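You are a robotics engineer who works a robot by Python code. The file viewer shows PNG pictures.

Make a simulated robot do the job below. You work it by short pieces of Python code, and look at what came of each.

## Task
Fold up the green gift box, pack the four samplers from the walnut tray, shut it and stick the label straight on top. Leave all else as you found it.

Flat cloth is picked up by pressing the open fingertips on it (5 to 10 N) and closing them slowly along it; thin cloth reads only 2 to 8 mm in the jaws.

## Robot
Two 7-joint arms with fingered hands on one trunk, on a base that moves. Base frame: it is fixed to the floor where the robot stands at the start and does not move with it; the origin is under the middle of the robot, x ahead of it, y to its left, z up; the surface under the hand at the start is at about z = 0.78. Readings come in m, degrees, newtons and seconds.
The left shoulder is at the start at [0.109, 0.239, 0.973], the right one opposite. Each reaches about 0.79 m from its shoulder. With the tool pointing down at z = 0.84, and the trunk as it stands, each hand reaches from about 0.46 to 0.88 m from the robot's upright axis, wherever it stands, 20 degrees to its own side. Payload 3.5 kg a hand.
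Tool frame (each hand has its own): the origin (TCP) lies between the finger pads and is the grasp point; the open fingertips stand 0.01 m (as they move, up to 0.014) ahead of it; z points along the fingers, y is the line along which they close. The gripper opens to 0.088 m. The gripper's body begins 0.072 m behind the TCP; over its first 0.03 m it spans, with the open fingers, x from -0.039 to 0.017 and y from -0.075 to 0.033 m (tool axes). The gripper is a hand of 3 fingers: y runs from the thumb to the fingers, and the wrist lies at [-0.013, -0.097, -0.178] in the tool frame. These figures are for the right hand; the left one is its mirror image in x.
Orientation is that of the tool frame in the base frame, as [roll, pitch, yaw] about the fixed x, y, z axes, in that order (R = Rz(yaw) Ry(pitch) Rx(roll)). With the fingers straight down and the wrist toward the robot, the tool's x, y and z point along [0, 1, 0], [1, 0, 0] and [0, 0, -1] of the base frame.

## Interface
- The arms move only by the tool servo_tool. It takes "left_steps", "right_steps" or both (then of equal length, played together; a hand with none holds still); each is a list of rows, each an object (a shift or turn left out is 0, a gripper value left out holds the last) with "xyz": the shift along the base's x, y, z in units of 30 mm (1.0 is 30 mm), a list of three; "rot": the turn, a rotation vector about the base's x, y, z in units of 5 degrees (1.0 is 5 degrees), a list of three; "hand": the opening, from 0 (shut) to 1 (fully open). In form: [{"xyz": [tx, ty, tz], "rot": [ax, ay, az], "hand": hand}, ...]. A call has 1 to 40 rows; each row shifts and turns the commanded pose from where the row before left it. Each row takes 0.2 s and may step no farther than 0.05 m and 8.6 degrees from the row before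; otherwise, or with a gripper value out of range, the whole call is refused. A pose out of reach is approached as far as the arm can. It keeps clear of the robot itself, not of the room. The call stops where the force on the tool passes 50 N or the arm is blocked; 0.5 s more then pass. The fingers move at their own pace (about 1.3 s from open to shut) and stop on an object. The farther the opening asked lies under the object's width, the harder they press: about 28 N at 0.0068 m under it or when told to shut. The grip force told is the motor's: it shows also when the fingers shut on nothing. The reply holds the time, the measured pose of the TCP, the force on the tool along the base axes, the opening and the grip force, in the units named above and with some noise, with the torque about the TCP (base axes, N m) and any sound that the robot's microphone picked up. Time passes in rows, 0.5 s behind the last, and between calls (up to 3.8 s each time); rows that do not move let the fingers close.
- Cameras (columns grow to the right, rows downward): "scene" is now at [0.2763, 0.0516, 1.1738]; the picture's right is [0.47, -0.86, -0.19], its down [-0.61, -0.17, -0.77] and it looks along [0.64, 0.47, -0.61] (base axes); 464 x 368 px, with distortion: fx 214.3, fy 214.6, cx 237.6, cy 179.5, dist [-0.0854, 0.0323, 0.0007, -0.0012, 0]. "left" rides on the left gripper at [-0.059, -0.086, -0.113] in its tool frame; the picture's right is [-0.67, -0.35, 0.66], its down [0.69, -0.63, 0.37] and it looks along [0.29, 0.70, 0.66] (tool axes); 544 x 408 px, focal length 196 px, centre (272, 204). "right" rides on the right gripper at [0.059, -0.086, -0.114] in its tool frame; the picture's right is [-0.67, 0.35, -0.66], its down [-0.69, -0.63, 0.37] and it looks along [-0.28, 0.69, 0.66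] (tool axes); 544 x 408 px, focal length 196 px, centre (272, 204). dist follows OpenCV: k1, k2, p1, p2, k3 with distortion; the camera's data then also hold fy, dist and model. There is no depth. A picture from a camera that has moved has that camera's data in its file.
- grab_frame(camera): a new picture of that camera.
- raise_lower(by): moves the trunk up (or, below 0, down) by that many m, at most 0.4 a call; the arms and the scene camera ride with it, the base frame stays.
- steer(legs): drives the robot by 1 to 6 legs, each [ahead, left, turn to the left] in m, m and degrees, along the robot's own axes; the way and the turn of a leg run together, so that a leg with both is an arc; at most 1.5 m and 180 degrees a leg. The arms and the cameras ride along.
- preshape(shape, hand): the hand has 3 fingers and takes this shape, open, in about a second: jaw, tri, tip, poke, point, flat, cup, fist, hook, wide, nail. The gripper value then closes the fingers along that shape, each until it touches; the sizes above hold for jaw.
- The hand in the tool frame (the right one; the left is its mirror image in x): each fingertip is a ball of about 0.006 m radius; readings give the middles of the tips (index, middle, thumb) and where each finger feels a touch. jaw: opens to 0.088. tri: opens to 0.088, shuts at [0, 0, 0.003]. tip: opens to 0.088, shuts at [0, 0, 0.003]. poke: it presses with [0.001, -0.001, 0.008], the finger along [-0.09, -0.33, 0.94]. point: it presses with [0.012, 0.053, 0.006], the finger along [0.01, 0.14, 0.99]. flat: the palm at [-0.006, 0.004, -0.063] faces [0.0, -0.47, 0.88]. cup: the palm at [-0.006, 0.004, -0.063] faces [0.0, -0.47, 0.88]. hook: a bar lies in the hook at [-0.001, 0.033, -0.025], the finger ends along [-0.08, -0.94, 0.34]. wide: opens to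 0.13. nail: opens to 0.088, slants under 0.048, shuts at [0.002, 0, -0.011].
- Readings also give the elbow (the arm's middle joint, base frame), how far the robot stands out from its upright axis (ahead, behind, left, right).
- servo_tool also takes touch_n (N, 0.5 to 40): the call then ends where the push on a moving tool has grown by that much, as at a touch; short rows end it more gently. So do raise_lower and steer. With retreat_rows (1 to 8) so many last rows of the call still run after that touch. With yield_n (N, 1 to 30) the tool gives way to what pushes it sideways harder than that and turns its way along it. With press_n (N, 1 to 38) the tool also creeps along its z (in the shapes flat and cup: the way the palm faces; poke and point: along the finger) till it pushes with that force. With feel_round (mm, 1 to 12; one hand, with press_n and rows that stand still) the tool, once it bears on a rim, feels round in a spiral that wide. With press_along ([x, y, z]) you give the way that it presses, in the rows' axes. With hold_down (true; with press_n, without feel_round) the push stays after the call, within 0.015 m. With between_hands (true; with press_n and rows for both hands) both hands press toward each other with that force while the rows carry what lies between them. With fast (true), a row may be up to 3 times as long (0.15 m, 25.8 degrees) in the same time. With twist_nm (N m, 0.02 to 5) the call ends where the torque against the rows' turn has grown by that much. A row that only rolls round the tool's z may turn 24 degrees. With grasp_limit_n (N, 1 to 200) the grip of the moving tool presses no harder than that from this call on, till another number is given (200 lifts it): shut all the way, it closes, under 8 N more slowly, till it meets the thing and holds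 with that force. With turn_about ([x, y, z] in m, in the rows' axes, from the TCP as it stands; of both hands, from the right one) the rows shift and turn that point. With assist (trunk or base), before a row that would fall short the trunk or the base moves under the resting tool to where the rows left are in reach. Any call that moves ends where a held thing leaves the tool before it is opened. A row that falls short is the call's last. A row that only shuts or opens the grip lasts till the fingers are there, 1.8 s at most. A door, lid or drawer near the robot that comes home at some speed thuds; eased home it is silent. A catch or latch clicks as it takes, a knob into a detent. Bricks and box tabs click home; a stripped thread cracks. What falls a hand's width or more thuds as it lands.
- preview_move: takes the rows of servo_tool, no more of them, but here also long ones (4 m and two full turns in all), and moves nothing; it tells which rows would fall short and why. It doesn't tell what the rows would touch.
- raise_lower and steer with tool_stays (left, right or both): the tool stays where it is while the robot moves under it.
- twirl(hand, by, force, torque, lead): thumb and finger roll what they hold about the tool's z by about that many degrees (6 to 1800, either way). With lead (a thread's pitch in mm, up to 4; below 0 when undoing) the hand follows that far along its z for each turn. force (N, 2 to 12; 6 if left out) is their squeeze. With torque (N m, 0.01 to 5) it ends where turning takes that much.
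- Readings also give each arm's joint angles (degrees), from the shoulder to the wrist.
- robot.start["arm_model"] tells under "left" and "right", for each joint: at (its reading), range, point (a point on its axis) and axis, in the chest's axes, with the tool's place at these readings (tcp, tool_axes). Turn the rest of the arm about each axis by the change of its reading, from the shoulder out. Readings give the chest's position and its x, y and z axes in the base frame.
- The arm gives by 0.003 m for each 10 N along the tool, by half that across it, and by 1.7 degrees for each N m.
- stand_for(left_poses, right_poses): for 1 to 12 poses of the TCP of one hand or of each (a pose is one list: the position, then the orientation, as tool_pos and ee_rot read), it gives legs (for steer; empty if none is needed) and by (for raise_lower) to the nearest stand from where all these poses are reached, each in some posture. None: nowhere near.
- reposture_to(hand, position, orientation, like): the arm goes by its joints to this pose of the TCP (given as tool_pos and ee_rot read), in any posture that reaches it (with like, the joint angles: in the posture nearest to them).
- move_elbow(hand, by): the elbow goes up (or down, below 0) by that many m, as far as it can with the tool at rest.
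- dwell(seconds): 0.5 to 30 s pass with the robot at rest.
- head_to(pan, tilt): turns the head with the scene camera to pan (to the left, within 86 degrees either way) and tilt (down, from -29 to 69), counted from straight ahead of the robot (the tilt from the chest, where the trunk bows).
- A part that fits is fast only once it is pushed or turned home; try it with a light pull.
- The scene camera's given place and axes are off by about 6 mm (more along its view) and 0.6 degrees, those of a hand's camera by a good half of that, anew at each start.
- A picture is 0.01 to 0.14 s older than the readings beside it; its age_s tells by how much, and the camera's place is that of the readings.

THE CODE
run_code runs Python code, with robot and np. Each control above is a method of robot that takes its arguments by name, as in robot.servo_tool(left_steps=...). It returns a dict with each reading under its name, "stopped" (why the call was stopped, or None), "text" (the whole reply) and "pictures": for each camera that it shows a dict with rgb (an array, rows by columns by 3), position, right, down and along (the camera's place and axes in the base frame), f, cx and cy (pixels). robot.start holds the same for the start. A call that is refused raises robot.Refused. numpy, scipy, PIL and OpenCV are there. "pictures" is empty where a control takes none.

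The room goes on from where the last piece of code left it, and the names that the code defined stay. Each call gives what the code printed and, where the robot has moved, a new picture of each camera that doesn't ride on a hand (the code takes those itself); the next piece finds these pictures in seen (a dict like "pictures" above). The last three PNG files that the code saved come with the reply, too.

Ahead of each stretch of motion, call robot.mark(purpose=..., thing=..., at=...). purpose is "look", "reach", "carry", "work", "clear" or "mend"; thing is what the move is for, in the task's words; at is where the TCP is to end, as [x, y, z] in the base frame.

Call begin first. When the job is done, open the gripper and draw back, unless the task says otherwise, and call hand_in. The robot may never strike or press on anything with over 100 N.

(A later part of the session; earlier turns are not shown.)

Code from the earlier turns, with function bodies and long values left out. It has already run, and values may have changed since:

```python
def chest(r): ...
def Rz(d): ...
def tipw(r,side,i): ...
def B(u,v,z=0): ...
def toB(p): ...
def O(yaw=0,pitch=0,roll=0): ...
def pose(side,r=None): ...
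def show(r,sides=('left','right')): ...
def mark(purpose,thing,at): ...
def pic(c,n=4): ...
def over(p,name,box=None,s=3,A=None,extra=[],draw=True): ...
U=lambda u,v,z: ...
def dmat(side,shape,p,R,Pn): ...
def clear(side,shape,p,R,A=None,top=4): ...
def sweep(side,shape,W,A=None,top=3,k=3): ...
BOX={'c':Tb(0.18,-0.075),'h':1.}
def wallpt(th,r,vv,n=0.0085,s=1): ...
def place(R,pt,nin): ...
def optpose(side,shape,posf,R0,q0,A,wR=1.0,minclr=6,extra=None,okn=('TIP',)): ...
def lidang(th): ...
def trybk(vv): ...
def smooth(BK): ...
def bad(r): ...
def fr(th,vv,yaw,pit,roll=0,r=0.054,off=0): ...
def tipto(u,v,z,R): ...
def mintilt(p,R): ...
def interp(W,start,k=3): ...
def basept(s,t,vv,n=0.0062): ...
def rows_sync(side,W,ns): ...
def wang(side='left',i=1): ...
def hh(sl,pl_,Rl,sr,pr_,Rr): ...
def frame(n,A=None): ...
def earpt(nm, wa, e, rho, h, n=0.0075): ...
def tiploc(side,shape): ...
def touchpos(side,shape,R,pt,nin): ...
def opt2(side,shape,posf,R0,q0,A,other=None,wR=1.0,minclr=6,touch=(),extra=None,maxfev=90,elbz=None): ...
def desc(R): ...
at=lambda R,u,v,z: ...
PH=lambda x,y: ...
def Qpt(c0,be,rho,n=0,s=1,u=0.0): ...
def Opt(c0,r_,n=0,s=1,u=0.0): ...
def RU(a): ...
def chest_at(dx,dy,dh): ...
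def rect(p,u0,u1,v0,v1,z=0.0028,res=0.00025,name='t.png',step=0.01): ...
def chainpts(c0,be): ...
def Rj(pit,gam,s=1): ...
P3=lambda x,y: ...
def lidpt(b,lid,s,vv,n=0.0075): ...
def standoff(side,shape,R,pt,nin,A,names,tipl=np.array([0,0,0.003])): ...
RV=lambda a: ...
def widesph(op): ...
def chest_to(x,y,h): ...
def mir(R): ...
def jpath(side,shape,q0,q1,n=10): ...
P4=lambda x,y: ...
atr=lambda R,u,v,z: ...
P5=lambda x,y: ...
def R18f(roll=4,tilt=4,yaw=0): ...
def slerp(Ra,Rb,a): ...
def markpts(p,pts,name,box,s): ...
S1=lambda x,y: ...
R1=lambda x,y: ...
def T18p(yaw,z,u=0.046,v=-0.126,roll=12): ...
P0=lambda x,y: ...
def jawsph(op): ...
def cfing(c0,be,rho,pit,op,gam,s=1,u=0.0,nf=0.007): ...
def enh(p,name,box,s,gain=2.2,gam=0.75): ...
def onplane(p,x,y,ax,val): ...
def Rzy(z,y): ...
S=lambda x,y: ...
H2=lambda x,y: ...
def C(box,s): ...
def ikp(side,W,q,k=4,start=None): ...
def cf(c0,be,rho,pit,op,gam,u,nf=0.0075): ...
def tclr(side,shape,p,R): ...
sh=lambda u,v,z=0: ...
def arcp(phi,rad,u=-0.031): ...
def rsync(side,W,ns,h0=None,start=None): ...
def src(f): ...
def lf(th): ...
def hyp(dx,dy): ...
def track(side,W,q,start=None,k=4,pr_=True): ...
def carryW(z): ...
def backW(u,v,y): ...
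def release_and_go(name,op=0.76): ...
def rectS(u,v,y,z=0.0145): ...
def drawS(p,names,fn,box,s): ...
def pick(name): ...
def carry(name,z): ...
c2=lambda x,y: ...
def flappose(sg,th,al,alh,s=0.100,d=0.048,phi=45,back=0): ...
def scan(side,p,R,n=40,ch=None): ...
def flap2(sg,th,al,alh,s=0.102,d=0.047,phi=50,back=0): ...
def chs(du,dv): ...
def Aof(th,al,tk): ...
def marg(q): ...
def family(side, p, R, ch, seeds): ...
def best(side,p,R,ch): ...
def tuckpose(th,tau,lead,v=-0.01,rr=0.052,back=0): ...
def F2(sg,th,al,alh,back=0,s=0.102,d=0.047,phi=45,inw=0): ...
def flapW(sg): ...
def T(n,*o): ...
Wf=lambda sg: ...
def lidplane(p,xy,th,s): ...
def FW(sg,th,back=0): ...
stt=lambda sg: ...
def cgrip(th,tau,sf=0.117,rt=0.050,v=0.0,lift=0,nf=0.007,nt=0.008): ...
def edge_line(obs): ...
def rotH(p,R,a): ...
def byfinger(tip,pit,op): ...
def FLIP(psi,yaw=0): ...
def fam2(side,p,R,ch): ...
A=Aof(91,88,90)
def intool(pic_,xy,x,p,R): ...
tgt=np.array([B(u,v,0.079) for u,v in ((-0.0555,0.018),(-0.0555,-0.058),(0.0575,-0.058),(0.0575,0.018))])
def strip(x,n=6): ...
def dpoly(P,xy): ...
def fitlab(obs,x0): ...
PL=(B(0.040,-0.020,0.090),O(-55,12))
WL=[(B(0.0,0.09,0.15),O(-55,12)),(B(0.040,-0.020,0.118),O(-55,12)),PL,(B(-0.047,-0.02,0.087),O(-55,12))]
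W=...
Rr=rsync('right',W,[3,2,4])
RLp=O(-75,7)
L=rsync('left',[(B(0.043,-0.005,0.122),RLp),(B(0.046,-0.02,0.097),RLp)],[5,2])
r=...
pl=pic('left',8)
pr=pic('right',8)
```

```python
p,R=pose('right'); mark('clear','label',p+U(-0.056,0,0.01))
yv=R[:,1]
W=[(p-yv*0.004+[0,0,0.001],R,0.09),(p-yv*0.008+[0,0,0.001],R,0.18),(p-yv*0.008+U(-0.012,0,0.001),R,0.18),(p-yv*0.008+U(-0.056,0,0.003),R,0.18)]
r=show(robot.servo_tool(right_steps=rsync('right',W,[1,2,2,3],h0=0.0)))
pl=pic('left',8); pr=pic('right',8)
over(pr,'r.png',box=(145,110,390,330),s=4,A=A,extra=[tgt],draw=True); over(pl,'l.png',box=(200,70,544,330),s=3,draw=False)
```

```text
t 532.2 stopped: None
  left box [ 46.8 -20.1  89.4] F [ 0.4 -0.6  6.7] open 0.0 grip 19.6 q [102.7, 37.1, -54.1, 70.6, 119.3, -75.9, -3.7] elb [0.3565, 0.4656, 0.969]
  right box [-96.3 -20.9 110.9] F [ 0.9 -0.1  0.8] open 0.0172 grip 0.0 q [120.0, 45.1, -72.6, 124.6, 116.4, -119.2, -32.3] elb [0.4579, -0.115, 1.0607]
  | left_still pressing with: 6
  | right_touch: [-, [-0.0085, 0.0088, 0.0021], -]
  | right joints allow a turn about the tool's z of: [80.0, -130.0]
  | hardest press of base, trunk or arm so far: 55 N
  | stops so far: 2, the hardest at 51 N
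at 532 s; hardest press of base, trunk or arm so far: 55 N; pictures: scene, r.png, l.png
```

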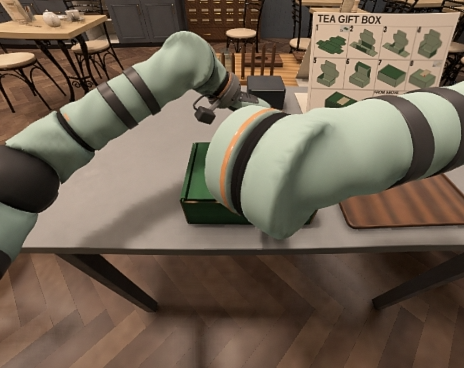

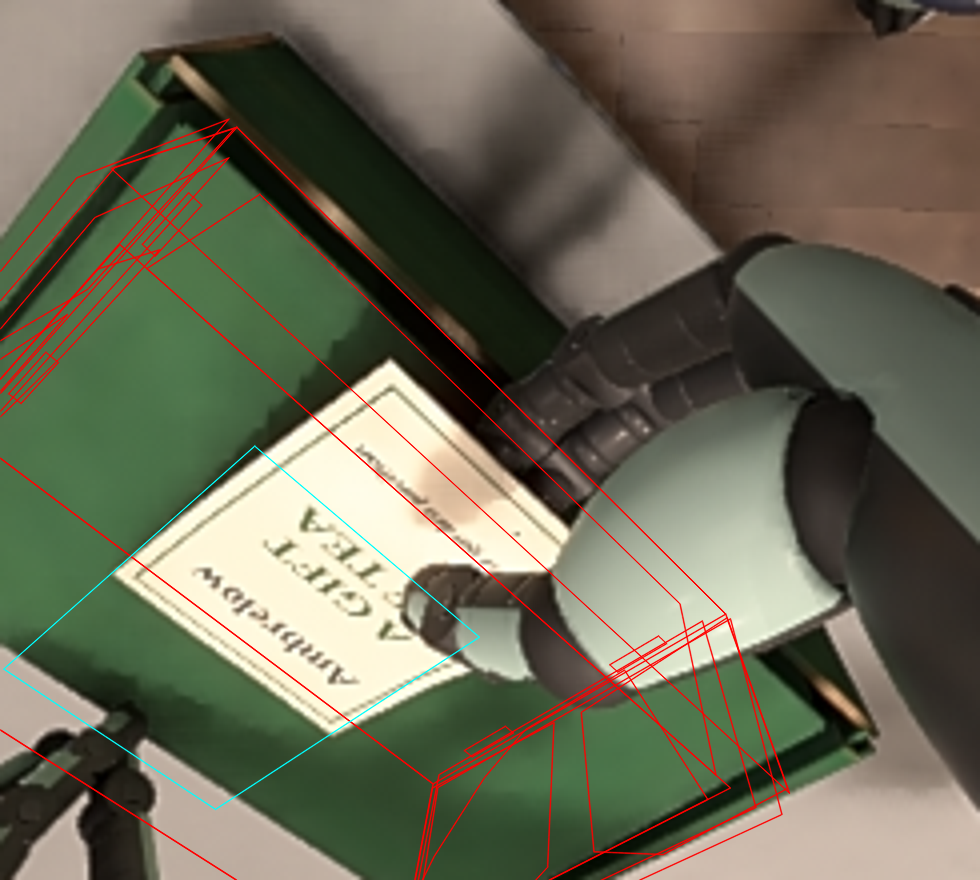

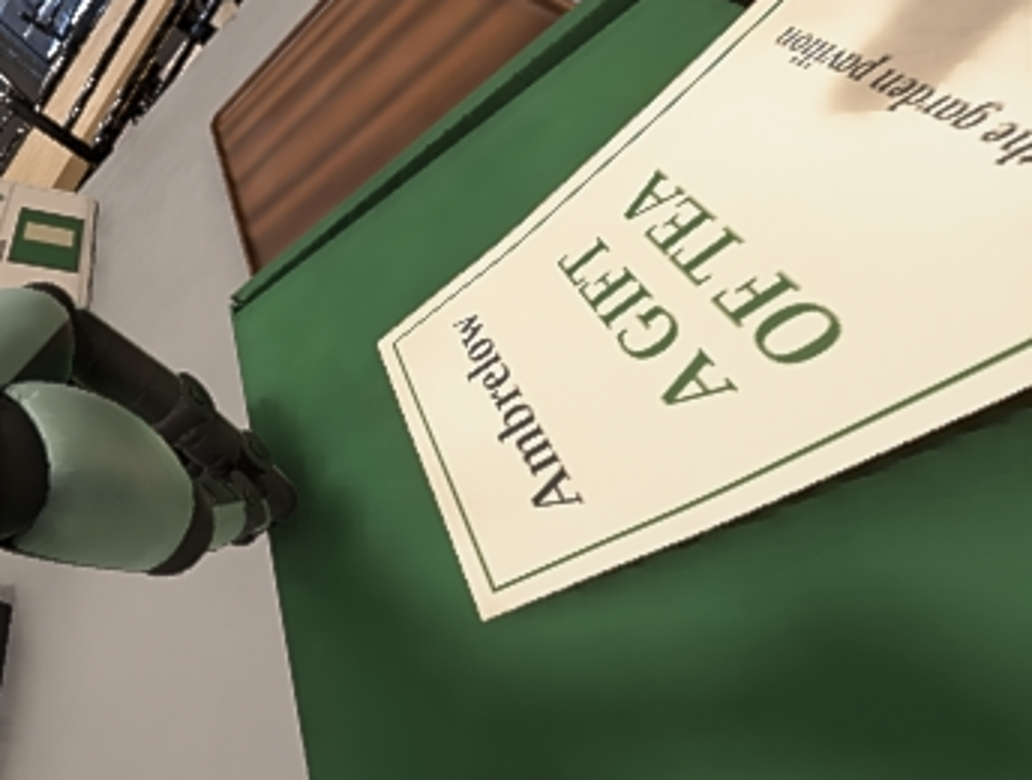

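```python
print(r['right_fingertips'],[np.round(toB(tipw(r,'right',i))*1000,1) for i in range(3)]); print([np.round(toB(tipw(r,'left',i))*1000,1) for i in range(3)])
cr=C((145,110,390,330),4); cl=C((200,70,544,330),3)
for k,a,z in (('lidFR',(182,123),0.077),('lidFL',(828,724),0.077),('back1',(0,645),0.080),('back2',(360,878),0.080),('labfR',(115,574),0.080),('labfL',(332,737),0.080)): print('r',k,onplane(pr,*cr(*a),2,z))
for k,a,z in (('lidBR',(236,310),0.080),('back2',(308,778),0.080),('labfR',(378,345),0.080),('labfL',(484,621),0.080)): print('l',k,onplane(pl,*cl(*a),2,z))
T('fR',(pr,*cr(115,574)),(pl,*cl(378,345))); T('fL',(pr,*cr(332,737)),(pl,*cl(484,621)))
ps=pic('scene',8); print(onplane(ps,186,223,2,0))
over(pl,'l.png',s=2,draw=False); enh(pr,'r.png',(200,170,330,300),8,gain=1.0,gam=1.0)
```

```text
[[0.0043, 0.0144, 0.0041], [-0.0093, 0.0132, 0.0025], [0.0005, -0.0149, 0.0019]] [array([-98.2, -25.1,  96. ]), array([-99.1, -11.5,  97.8]), array([-88.7, -21.6, 123.9])]
[array([ 40.9, -22.8,  87.3]), array([ 54.6, -21.3,  86.7]), array([ 48.9, -22.6,  88.8])]
r lidFR [-100.6 -113.6   77. ]
r lidFL [-106.4  102.6   77. ]
r back1 [ 48.7 -63.4  80. ]
r back2 [45.2 68.7 80. ]
r labfR [  2.  -57.1  80. ]
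r labfL [ 2.8 18.8 80. ]
l lidBR [  48.5 -117.3   80. ]
l back2 [47.8 33.  80. ]
l labfR [  2.8 -60.3  80. ]
l labfL [ 2.5 15.8 80. ]
fR [  1.5 -57.6  81.6] [[-1.0, 0.5], [1.2, 0.3]]
fL [ 1.1 17.1 82.2] [[-0.7, 0.2], [1.5, 0.6]]
[-108.7  121.     0. ]
at 532 s; hardest press of base, trunk or arm so far: 55 N; pictures: l.png, r.png
```

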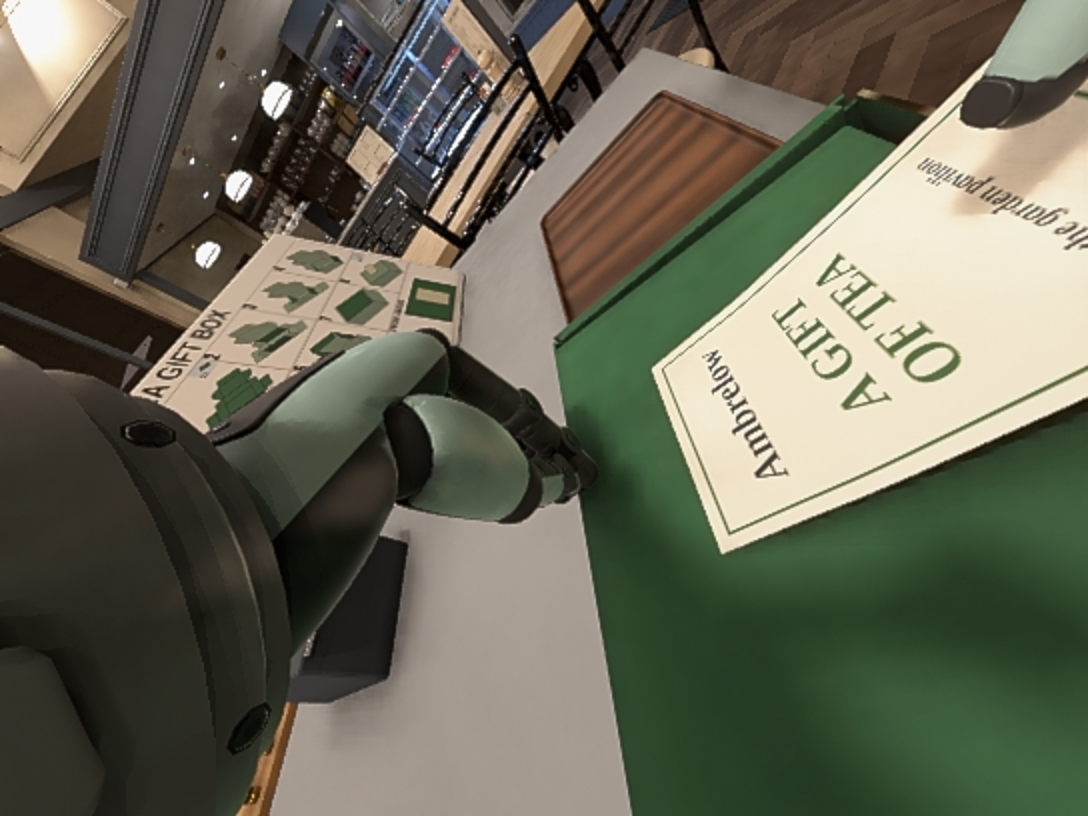

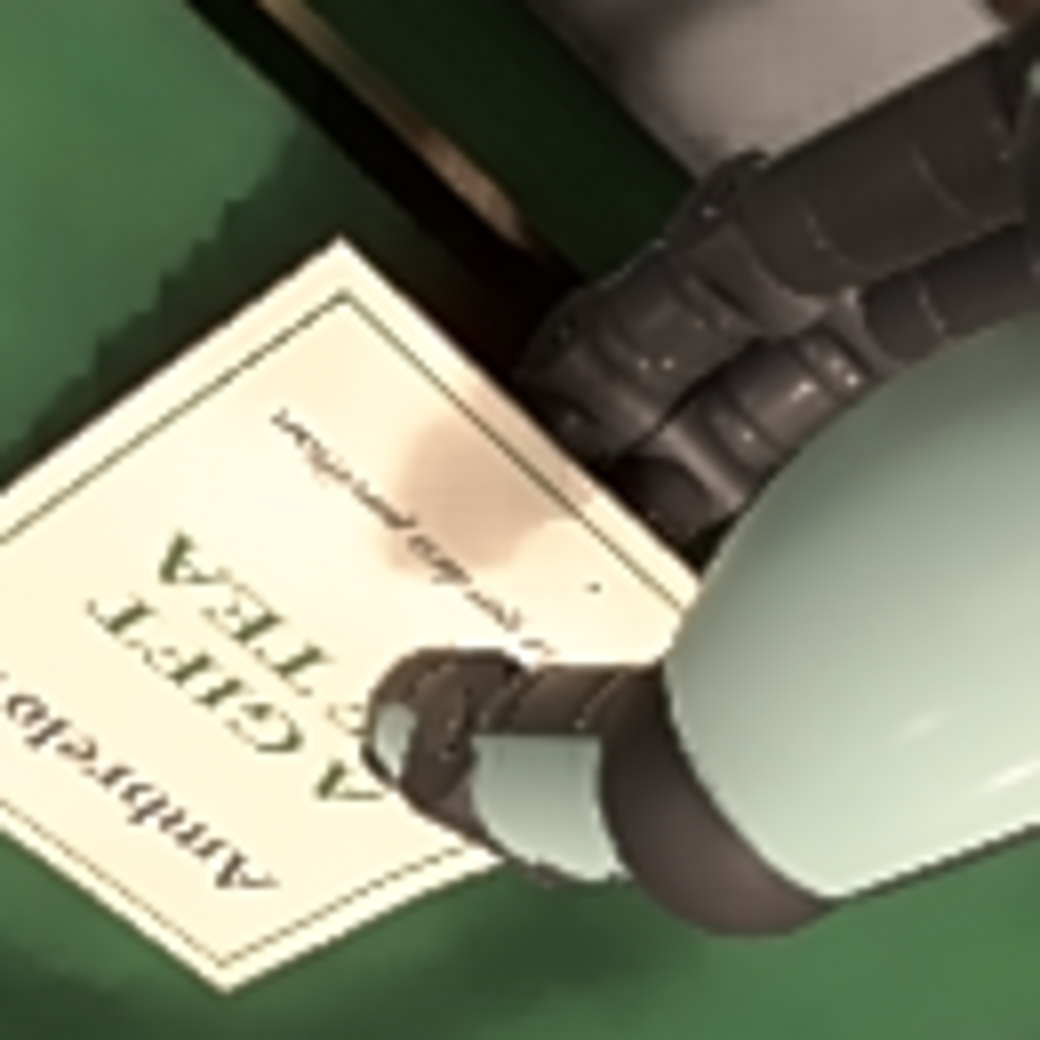

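```python
print([l for l in r['text'].split('\n') if 'touch' in l or 'sound' in l or 'heard' in l])
BOX['c']=B(-0.0288,-0.005,0); BOX['h']+=1.2
p,R=pose('right'); print(np.round(toB(p)*1000,1))
mark('mend','label',B(-0.043,-0.0208,0.102))
rows=[{'hand':0.1},{'hand':0.008}]
r=show(robot.servo_tool(right_steps=rows,grasp_limit_n=5),('right',)); print(r['right_fingertips'])
W=[(p+U(0.002,0,0.012),FLIP(18,-1.5)),(p+U(0.005,0,0.024),FLIP(10,-1.2))]
r=show(robot.servo_tool(right_steps=rsync('right',W,[3,3]),touch_n=3)); print(r['right_fingertips'])
pl=pic('left',8); pr=pic('right',8)
tgt=np.array([B(u,v,0.079) for u,v in ((-0.0555,0.018),(-0.0555,-0.058),(0.0575,-0.058),(0.0575,0.018))])
over(pr,'r.png',box=(145,110,390,330),s=4,A=A,extra=[tgt],draw=True); over(pl,'l.png',s=2,draw=False)
```

```text
['right_touch: [-, [-0.0085, 0.0088, 0.0021], -]']
[-67.8 -14.5 110.9]
t 535.4 stopped: stopped in row 2 (right hand): the held thing left the tool; the commanded pose is now the measured one
  right box [-67.6 -14.4 110.9] F [-0.1  0.1 -0.1] open 0.0068 grip 3.5 q [120.0, 45.1, -72.5, 124.5, 116.5, -119.2, -32.4] elb [0.4579, -0.115, 1.0607]
  | left_mean force: [-0.05, -0.69, 5.61]
  | left_still pressing with: 6
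  | right_mean force: [-0.04, -0.03, -0.15]
  | right_touch: [-, [-0.0096, 0.0032, 0.0014], -]
  | right joints allow a turn about the tool's z of: [80.0, -130.0]
  | hardest press of base, trunk or arm so far: 55 N
  | stops so far: 2, the hardest at 51 N
  | stopped in row 2 (right hand): the held thing left the tool; the commanded pose is now the measured one
[[0.0037, 0.0061, 0.0028], [-0.0099, 0.0083, 0.0025], [0.0013, -0.0066, 0.0014]]
t 537.3 stopped: None
  left box [ 75.3 -16.8  89.5] F [-0.2 -0.4  5.5] open 0.0 grip 19.9 q [102.8, 37.0, -54.1, 70.6, 119.3, -76.0, -3.6] elb [0.3536, 0.4621, 0.9655]
  right box [-64.4 -14.7 134.8] F [-0.1 -1.1  0.1] open 0.0023 grip 4.9 q [124.3, 44.5, -76.7, 129.3, 109.2, -123.5, -25.0] elb [0.4519, -0.1027, 1.0767]
  | left_still pressing with: 6
  | right_touch: [[0.0053, 0.0, 0.0019], [-0.0095, 0.0005, 0.0037], [0.0012, 0.0009, 0.0019]]
  | right joints allow a turn about the tool's z of: [60.0, -100.0]
  | hardest press of base, trunk or arm so far: 55 N
  | stops so far: 2, the hardest at 51 N
[[0.0052, 0.0034, 0.003], [-0.0091, 0.0059, 0.0034], [0.0005, -0.0047, 0.002]]
at 537 s; hardest press of base, trunk or arm so far: 55 N; pictures: scene, r.png, l.png
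```

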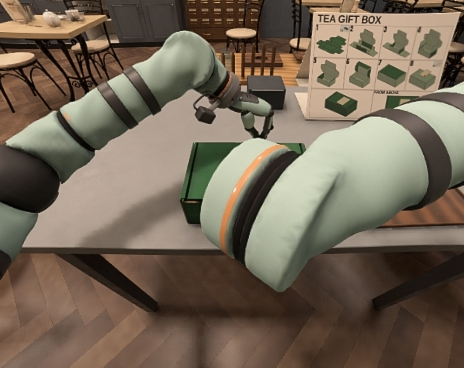

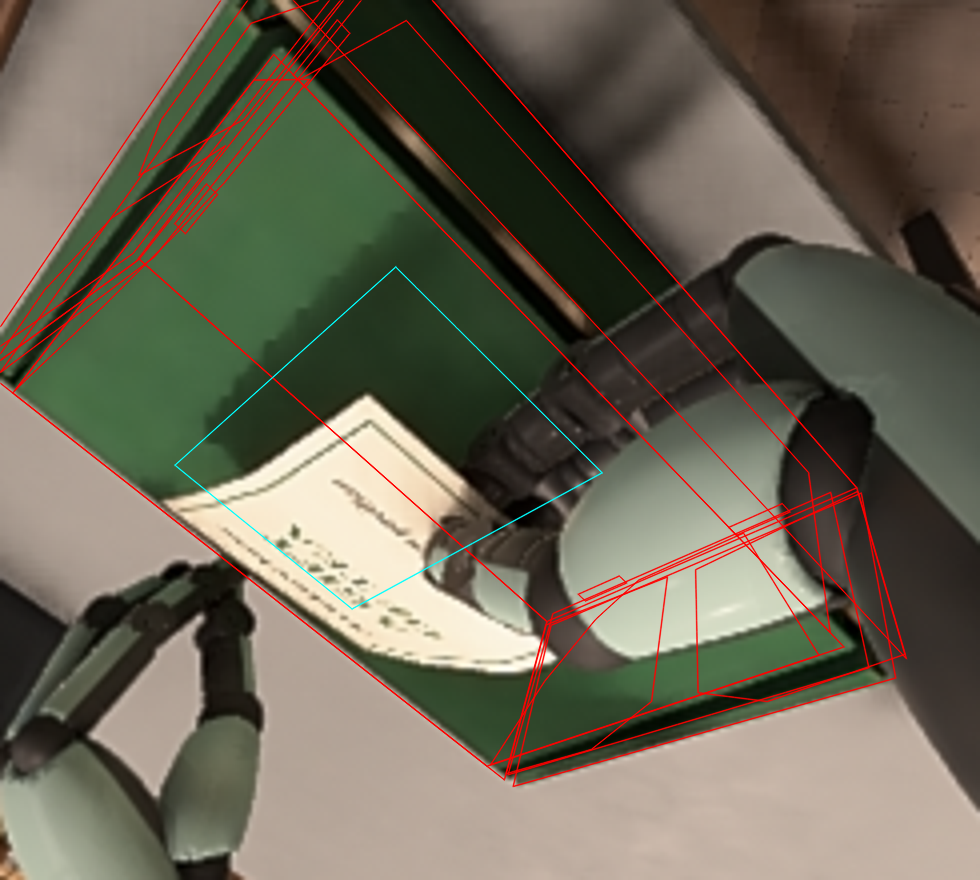

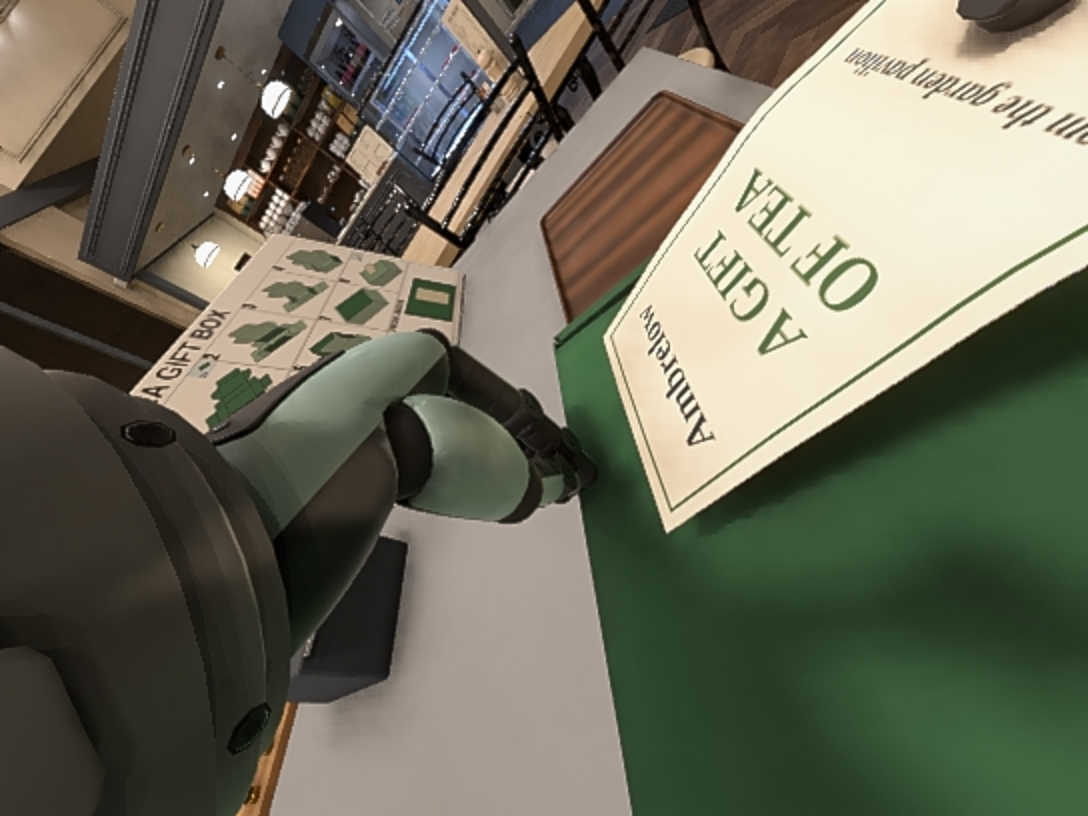

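```python
cr=C((145,110,390,330),4)
obs=[(pr,cr(367,394),'nR'),(pr,cr(162,502),'fR'),(pl,c2(604,337),'fR'),(pl,c2(669,532),'fL'),(pr,cr(372,655),'fL'),(pr,cr(440,461),'N')]
obs+=[(pr,cr(*a),'L') for a in [(555,660),(500,674),(440,669)]]+[(pr,cr(*a),'R') for a in [(300,443),(240,482)]]+[(pl,c2(*a),'L') for a in [(800,440),(950,352),(1085,265)]]+[(pl,c2(*a),'R') for a in [(690,195),(765,97),(850,15)]]
x,e=fitlab(obs,np.array([-74,-15,136,0,0,8,8,20,20,30,30.])); print(np.round(x,1),e)
Lf,Rt=strip(x); print([np.round(toB(a)*1000,1) for a in (Lf[0],Rt[0],Lf[-1],Rt[-1])]); p,R=pose('right'); print(np.round(toB(p)*1000,1),desc(R), np.round(np.degrees(np.arctan2(*(Rz(BOX['h']).T@R[:,2])[[1,0]])),1))
for k,a,z in (('lidFR',(283,48),0.077),('lidFL',(853,640),0.077),('BR',(20,384),0.080),('BL',(511,762),0.080)): print('r',k,onplane(pr,*cr(*a),2,z))
ch_=chest(r); PRf=(B(-0.041,-0.0205,0.092),FLIP(38,-0.6))
track('right',[(B(-0.040,-0.0205,0.115),FLIP(12)),PRf,(B(-0.10,-0.0205,0.10),FLIP(38))],np.array(r['right_joint angles']))
for yaw in (-75,-90):
    for u in (0.04,0.002): print(yaw,u,hh(0.0,B(u,-0.02,0.088),O(yaw,7),0.0,*PRf),hh(0.0,B(u,-0.02,0.10),O(yaw,7),0.3,*PRf))
track('left',[(B(0.04,-0.02,0.09),O(-85,7)),(B(0.0,-0.02,0.088),O(-85,7)),(B(-0.04,-0.02,0.088),O(-85,7))],np.array(r['left_joint angles']))
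```

```text
[-74.2 -13.9 138.1  -1.2  -3.8   7.6   1.6  19.8  15.4  26.4  27.8] 0.7780566601600746
[array([-73.4,  24.1, 135.6]), array([-75. , -51.9, 140.6]), array([ 34.4,  19.8, 103.8]), array([ 32.8, -56.2, 108.8])]
[-64.4 -14.7 134.8] z[ 0.98 -0.02 -0.18] y[-0.18 -0.   -0.98] -1.0
r lidFR [ -73.4 -107.    77. ]
r lidFL [-74.4 106.5  77. ]
r BR [  73.4 -107.4   80. ]
r BL [ 67.7 109.5  80. ]
   r [-40. -21. 115.] [ 117   46  -75  126  103 -121  -33] e0.000 elbB [-140. -290.  261.] wrB [-194.   -8.  247.]
   r [-41. -21.  92.] [ 115   46  -69  111  125 -116  -50] e0.000 elbB [-139. -293.  253.] wrB [-121.   -7.  278.]
   r [-100.  -21.  100.] [ 119   47  -70  122  129 -114  -40] e0.000 elbB [-144. -293.  277.] wrB [-180.   -8.  286.]
-75 0.04 cam~flange:30 cam~flange:28
-75 0.002 cam~flange:13 cam~flange:11
-90 0.04 idx1~thbTIP:57 idx0~thbTIP:49
-90 0.002 idx0~thbTIP:20 idx0~thbTIP:12
   l [ 40. -20.  90.] [101  38 -53  75 125 -80  -8] e0.000 elbB [-137.  310.  180.] wrB [ 42.  99. 255.]
   l [ -0. -20.  88.] [ 99  42 -54  88 121 -76  -1] e0.000 elbB [-144.  334.  178.] wrB [  2.  98. 253.]
   l [-40. -20.  88.] [ 98  46 -54  99 118 -73   6] e0.000 elbB [-150.  353.  179.] wrB [-38.  99. 253.]
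at 537 s; hardest press of base, trunk or arm so far: 55 N; pictures: none, as the robot has not moved
```

```python
def FR(pit,yaw=0.2,roll=2.0): return FLIP(pit,yaw)@Rz(roll)
W=[(B(-0.0405,-0.0208,0.128),FR(10)),(B(-0.0405,-0.0208,0.113),FR(11)),(B(-0.0435,-0.0208,0.104),FR(22,0.6))]
mark('mend','label',W[-1][0])
r=show(robot.servo_tool(right_steps=rsync('right',W,[3,2,3])))
pl=pic('left',8); pr=pic('right',8)
over(pr,'r.png',box=(145,110,390,330),s=4,A=A,extra=[tgt],draw=True); over(pl,'l.png',s=2,A=A,extra=[tgt])
```

```text
t 539.4 stopped: None
  left box [ 75.3 -16.8  89.4] F [-0.2 -0.8  5. ] open 0.0 grip 19.7 q [102.8, 37.0, -54.1, 70.6, 119.3, -76.0, -3.5] elb [0.3536, 0.4621, 0.9655]
  right box [-41.9 -20.9 103.8] F [ 1.8 -0.   1.4] open 0.0016 grip 5.0 q [115.6, 47.4, -71.1, 123.1, 109.5, -115.7, -39.6] elb [0.4608, -0.131, 1.0401]
  | left_still pressing with: 6
  | right_touch: [[0.0054, -0.0006, 0.0022], [-0.0091, 0.0372, -0.0265], [0.0014, 0.0003, 0.0023]]
  | right joints allow a turn about the tool's z of: [180.0, -140.0]
  | hardest press of base, trunk or arm so far: 55 N
  | stops so far: 2, the hardest at 51 N
at 539 s; hardest press of base, trunk or arm so far: 55 N; pictures: scene, r.png, l.png
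```

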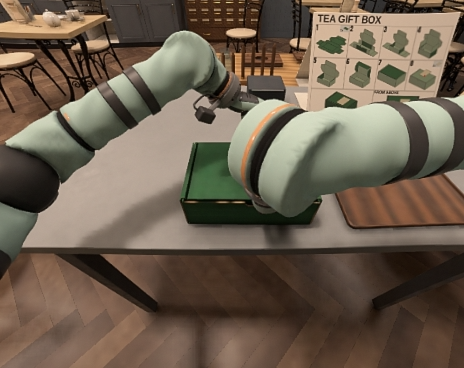

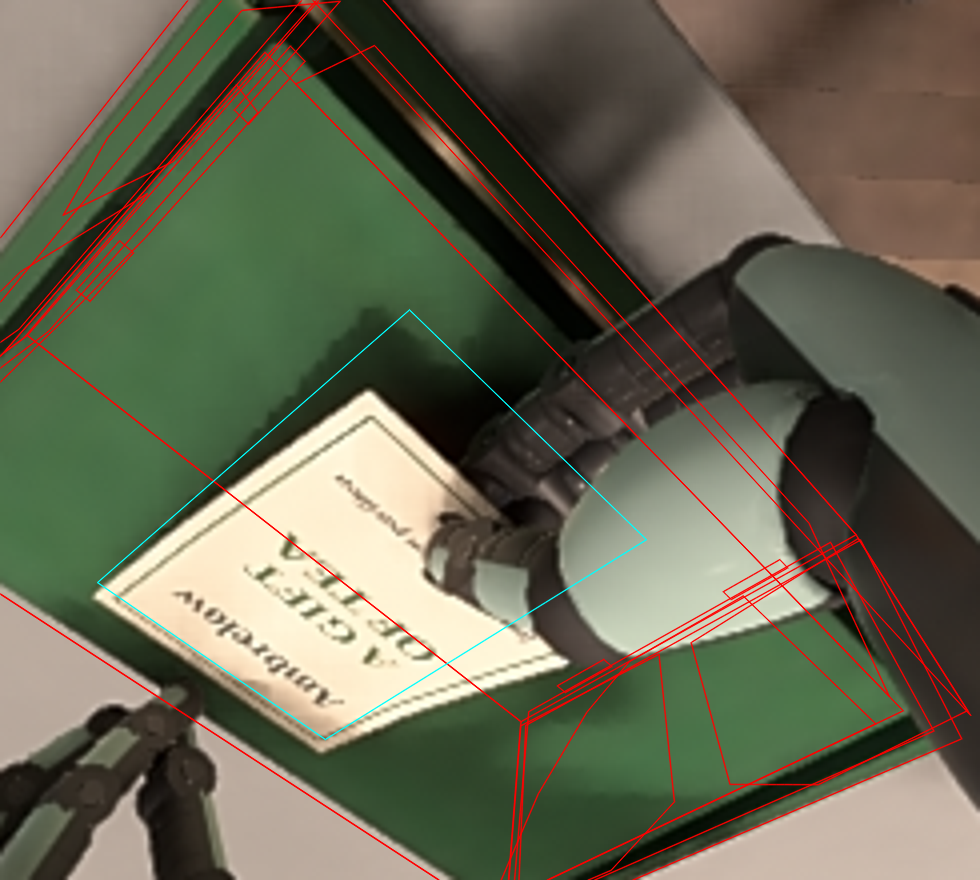

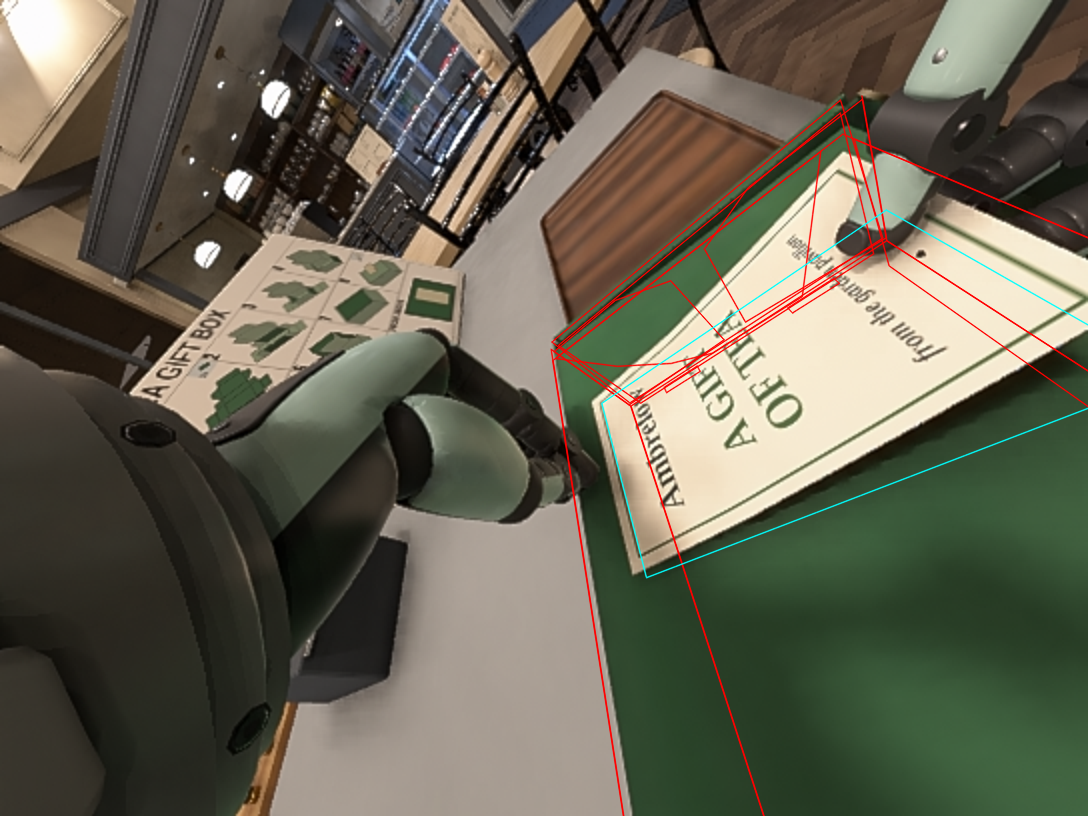

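```python
enh(pr,'r.png',(145,110,390,330),4,gain=1.5,gam=0.85)
def ang(a,b): return round(float(np.degrees(np.arctan2(-(a[0]-b[0]),a[1]-b[1]))),2)
zz=0.0805
for nm,p_,c_,fR,fL,b1,b2 in (('r',pr,cr,(93,596),(323,755),(0,584),(452,878)),('l',pl,c2,(592,400),(633,575),(557,349),(632,814))):
    a,b,c,d=[onplane(p_,*c_(*x),2,zz) for x in (fL,fR,b2,b1)]; print(nm,a,b,'yaw',ang(a,b),'| back',c,d,ang(c,d))
print(np.round(toB(pose('right')[0]+pose('right')[1]@[-0.0091,0.0372,-0.0265])*1000,1))
```

```text
r [61.4 21.4 80.5] [ 60.6 -56.1  80.5] yaw -0.59 | back [74.7 87.3 80.5] [ 75.8 -73.8  80.5] 0.39
l [60.9 16.7 80.5] [ 60.7 -60.9  80.5] yaw -0.15 | back [76.7 69.4 80.5] [  75.  -111.2   80.5] -0.54
[-80.2 -10.7  79.5]
at 539 s; hardest press of base, trunk or arm so far: 55 N; pictures: r.png
```

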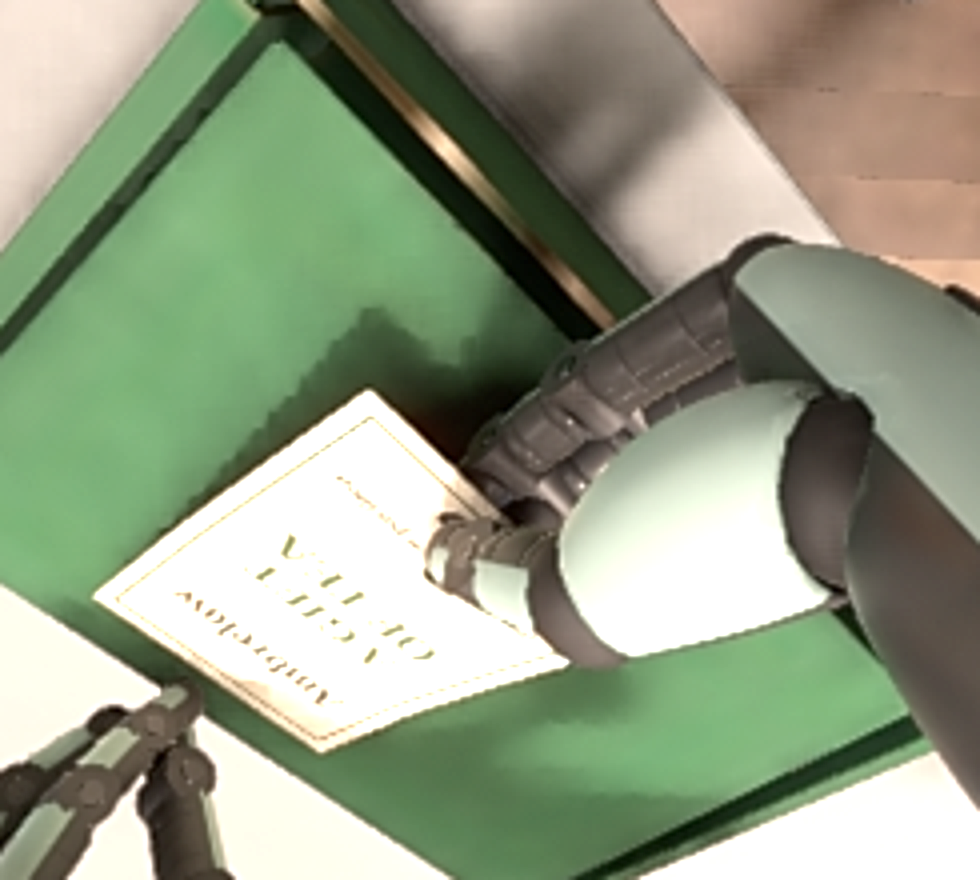

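```python
p,R=pose('right')
r=show(robot.servo_tool(right_steps=rsync('right',[(p+U(-0.003,0,0.0005),FR(31,1.0))],[3])),('right',))
RLp=O(-84,5); pL,RL=pose('left')
mark('work','label',B(0.038,-0.02,0.088))
L=rsync('left',[(pL+[0,0,0.014],RL),(B(0.040,-0.02,0.102),RLp),(B(0.038,-0.02,0.093),RLp)],[2,3,1],start=(pL-[0,0,0.002],RL))
r=show(robot.servo_tool(left_steps=L),('left',))
r=show(robot.servo_tool(left_steps=[sh(0,0,-0.002)]*2+[{}]*6,press_n=14,press_along=[0,0,-1],hold_down=True))
pl=pic('left',8); pr=pic('right',8)
over(pr,'r.png',box=(145,110,390,330),s=4,A=A,extra=[tgt],draw=True); over(pl,'l.png',s=2,A=A,extra=[tgt])
```

```text
t 541.1 stopped: None
  right box [-44.6 -20.3 103.6] F [ 0.7  0.5 -0.2] open 0.0003 grip 5.5 q [115.4, 47.5, -68.2, 117.6, 119.7, -115.8, -45.4] elb [0.4623, -0.1319, 1.0391]
  | left_still pressing with: 6
  | right_touch: [[0.0048, 0.0, 0.0028], [-0.0096, -0.0002, 0.0012], [0.0009, -0.0003, 0.004]]
  | right joints allow a turn about the tool's z of: [210.0, -180.0]
  | hardest press of base, trunk or arm so far: 55 N
  | stops so far: 2, the hardest at 51 N
t 542.6 stopped: None
  left box [ 35.6 -20.9  91.4] F [ 0.7 -0.8  0.6] open 0.0 grip 20.5 q [102.4, 38.4, -53.6, 77.2, 123.6, -80.7, -3.7] elb [0.349, 0.4695, 0.968]
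  | right_touch: [[0.0045, 0.0, 0.003], [-0.0093, 0.0004, 0.0017], [0.0008, 0.0, 0.002]]
  | left joints allow a turn about the tool's z of: [50.0, -70.0]
  | hardest press of base, trunk or arm so far: 55 N
  | stops so far: 2, the hardest at 51 N
t 544.4 stopped: None
  left box [ 34.9 -19.7  89.1] F [-1.4 -0.1 14.1] open 0.0 grip 20.1 q [101.9, 38.3, -53.6, 77.1, 123.0, -80.4, -4.2] elb [0.3495, 0.4707, 0.9652]
  right box [-44.8 -21.9 104.3] F [ 0.7 -0.5 -0.2] open 0.0 grip 5.3 q [115.2, 47.4, -68.2, 117.5, 119.5, -115.7, -45.6] elb [0.4604, -0.1317, 1.041]
  | left_mean force: [-1.22, -0.67, 15.23]
  | left_still pressing with: 14
  | right_mean force: [0.86, 0.54, -0.45]
  | right_touch: [[0.0046, 0.0001, 0.0033], [-0.0094, 0.0004, 0.0017], [0.0006, -0.0015, 0.0024]]
  | left joints allow a turn about the tool's z of: [50.0, -70.0]
  | hardest press of base, trunk or arm so far: 55 N
  | stops so far: 2, the hardest at 51 N
at 544 s; hardest press of base, trunk or arm so far: 55 N; pictures: scene, r.png, l.png
```

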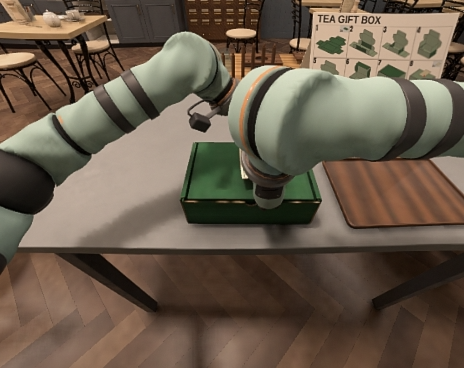

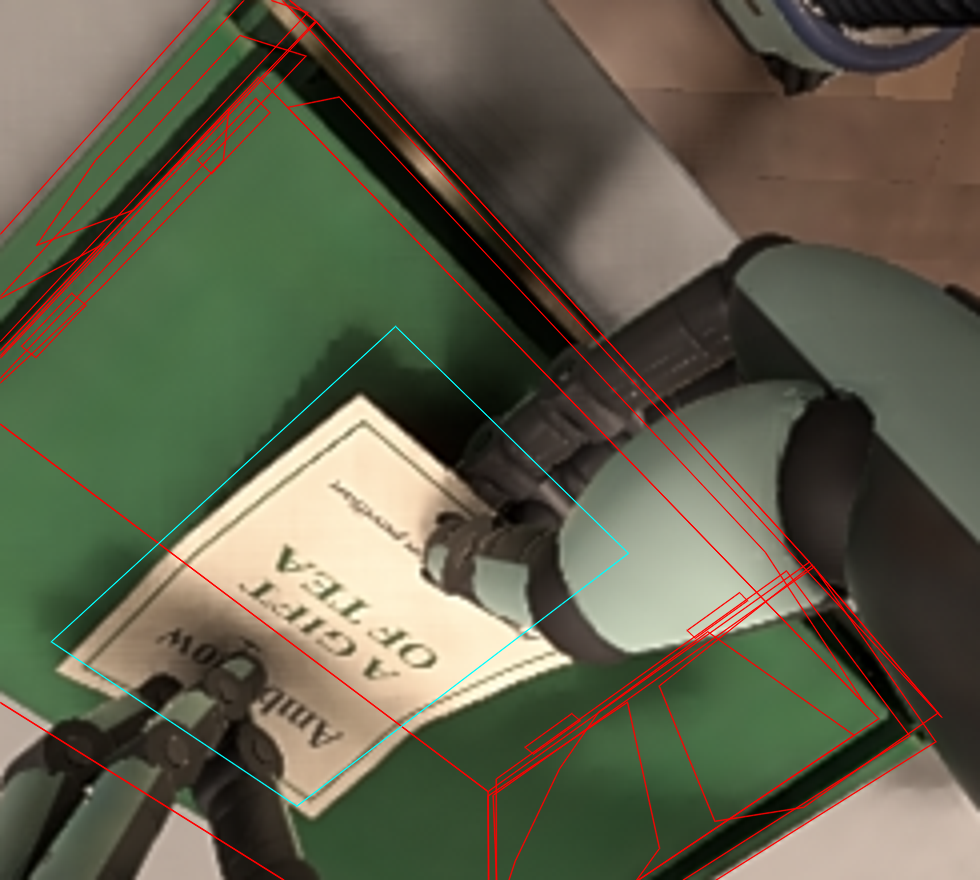

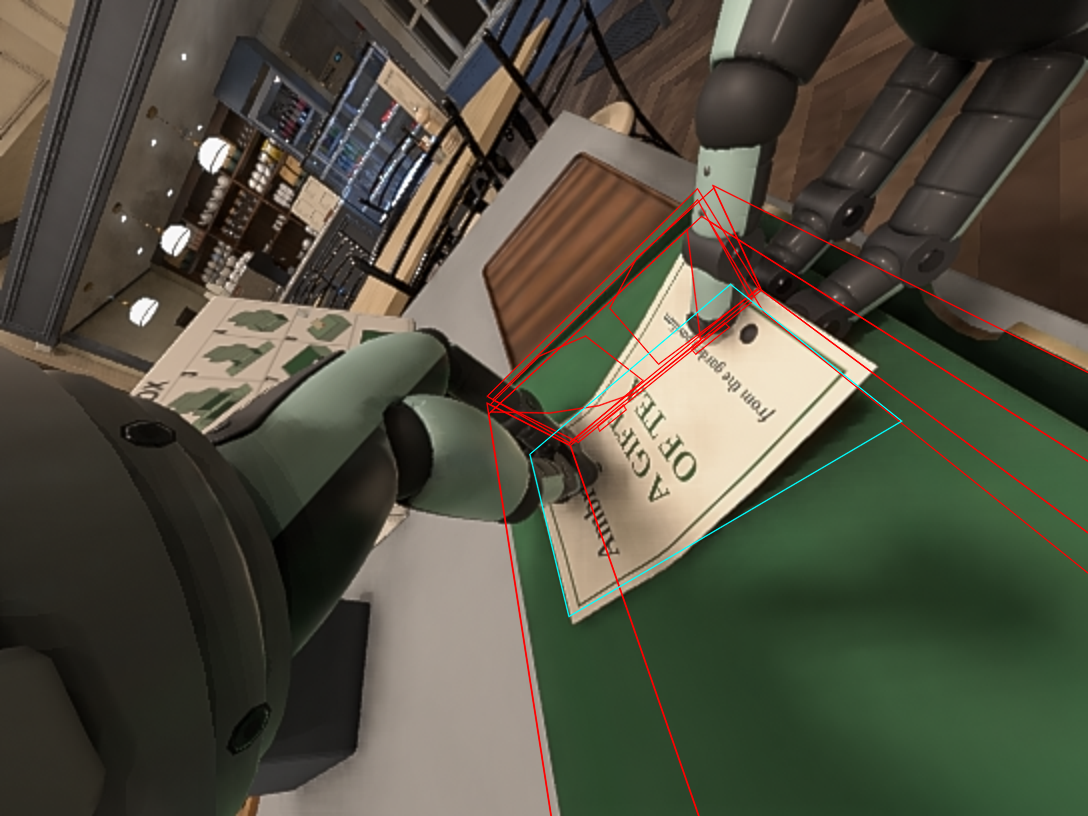

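```python
zz=0.0805
a,b,c,d=[onplane(pr,*cr(*x),2,zz) for x in ((311,818),(55,668),(200,815),(0,692))]; print('r',a,b,'yaw',ang(a,b),'| back',c,d,ang(c,d))
for x in ((405,737),(148,573)): print(onplane(pr,*cr(*x),2,zz))
a,b,c,d=[onplane(pl,*c2(*x),2,zz) for x in ((574,624),(547,505),(560,814),(511,530))]; print('l',a,b,'yaw',ang(a,b),'| back',c,d,ang(c,d))
print(onplane(pl,*c2(668,563),2,zz))
obs=[(pr,cr(360,393),'nR'),(pr,cr(55,668),'fR'),(pl,c2(574,624),'fL'),(pr,cr(311,818),'fL'),(pl,c2(879,366),'nL'),(pr,cr(440,465),'N'),(pl,c2(790,305),'N'),(pl,c2(547,505),'F')]
obs+=[(pr,cr(*a),'L') for a in [(570,664),(490,692),(405,737)]]+[(pr,cr(*a),'R') for a in [(260,470),(148,573)]]+[(pl,c2(*a),'L') for a in [(668,563),(780,462)]]+[(pl,c2(*a),'R') for a in [(670,275),(615,365)]]
x,e=fitlab(obs,np.array([-54,-20,106,0,0,25,25,15,15,0,0.])); print(np.round(x,1),e)
Lf,Rt=strip(x); print([np.round(toB(a)*1000,1) for a in (Lf[0],Rt[0],Lf[-1],Rt[-1])])
```

```text
r [56.7 22.9 80.5] [ 61.7 -52.8  80.5] yaw 3.78 | back [75.6  1.7 80.5] [ 76.5 -57.4  80.5] 0.87
[19.5 20.5 80.5]
[ 25.5 -54.7  80.5]
l [54.7 22.  80.5] [ 53.4 -24.9  80.5] yaw -1.59 | back [75.5 64.2 80.5] [ 76.2 -25.9  80.5] 0.45
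[14.5 20.2 80.5]
[-53.5 -20.  108.1   2.4  -0.9  29.7  15.4  26.6  10.4   2.5  -6.1] 1.0345788835892582
[array([-55.1,  18.1, 107.4]), array([-51.9, -58. , 108.7]), array([53.2, 22.3, 82.2]), array([ 56.4, -53.8,  83.5])]
at 544 s; hardest press of base, trunk or arm so far: 55 N; pictures: none, as the robot has not moved
```

```python
pL,RL=pose('left'); p,R=pose('right')
mark('mend','label',p+U(0.003,0,0.008))
L=[sh(0,0,0.006),sh(0,0,0.008),sh(0,0,0.008)]
r=show(robot.servo_tool(left_steps=L),('left',))
Rn=Rz(-2.5)@FR(20,0.5)
r=show(robot.servo_tool(right_steps=rsync('right',[(p+U(0.003,0.0005,0.008),Rn)],[4]),touch_n=2.5),('right',))
pl=pic('left',8); pr=pic('right',8)
over(pr,'r.png',box=(145,110,390,330),s=4,A=A,extra=[tgt],draw=True); over(pl,'l.png',s=2,A=A,extra=[tgt])
```

```text
t 545.3 stopped: None
  left box [ 37.7 -19.5 104.2] F [-0.7 -0.4  0.2] open 0.0 grip 20.1 q [103.9, 38.5, -53.4, 76.4, 124.9, -82.4, -2.8] elb [0.3505, 0.4682, 0.9747]
  | right_touch: [[0.0054, 0.0001, 0.0035], [-0.0099, -0.0003, 0.0025], [0.0005, -0.001, 0.0019]]
  | left joints allow a turn about the tool's z of: [50.0, -80.0]
  | hardest press of base, trunk or arm so far: 55 N
  | stops so far: 2, the hardest at 51 N
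t 546.6 stopped: None
  right box [-40.  -20.2 111.6] F [-0.  -0.2  0.9] open 0.0 grip 5.3 q [117.8, 46.7, -72.2, 122.6, 110.6, -117.9, -35.3] elb [0.4566, -0.1208, 1.0511]
  | right_touch: [[0.0048, -0.0007, 0.0028], [-0.0095, -0.0004, 0.0031], [0.0004, -0.0009, 0.002]]
  | right joints allow a turn about the tool's z of: [200.0, -130.0]
  | hardest press of base, trunk or arm so far: 55 N
  | stops so far: 2, the hardest at 51 N
at 547 s; hardest press of base, trunk or arm so far: 55 N; pictures: scene, r.png, l.png
```

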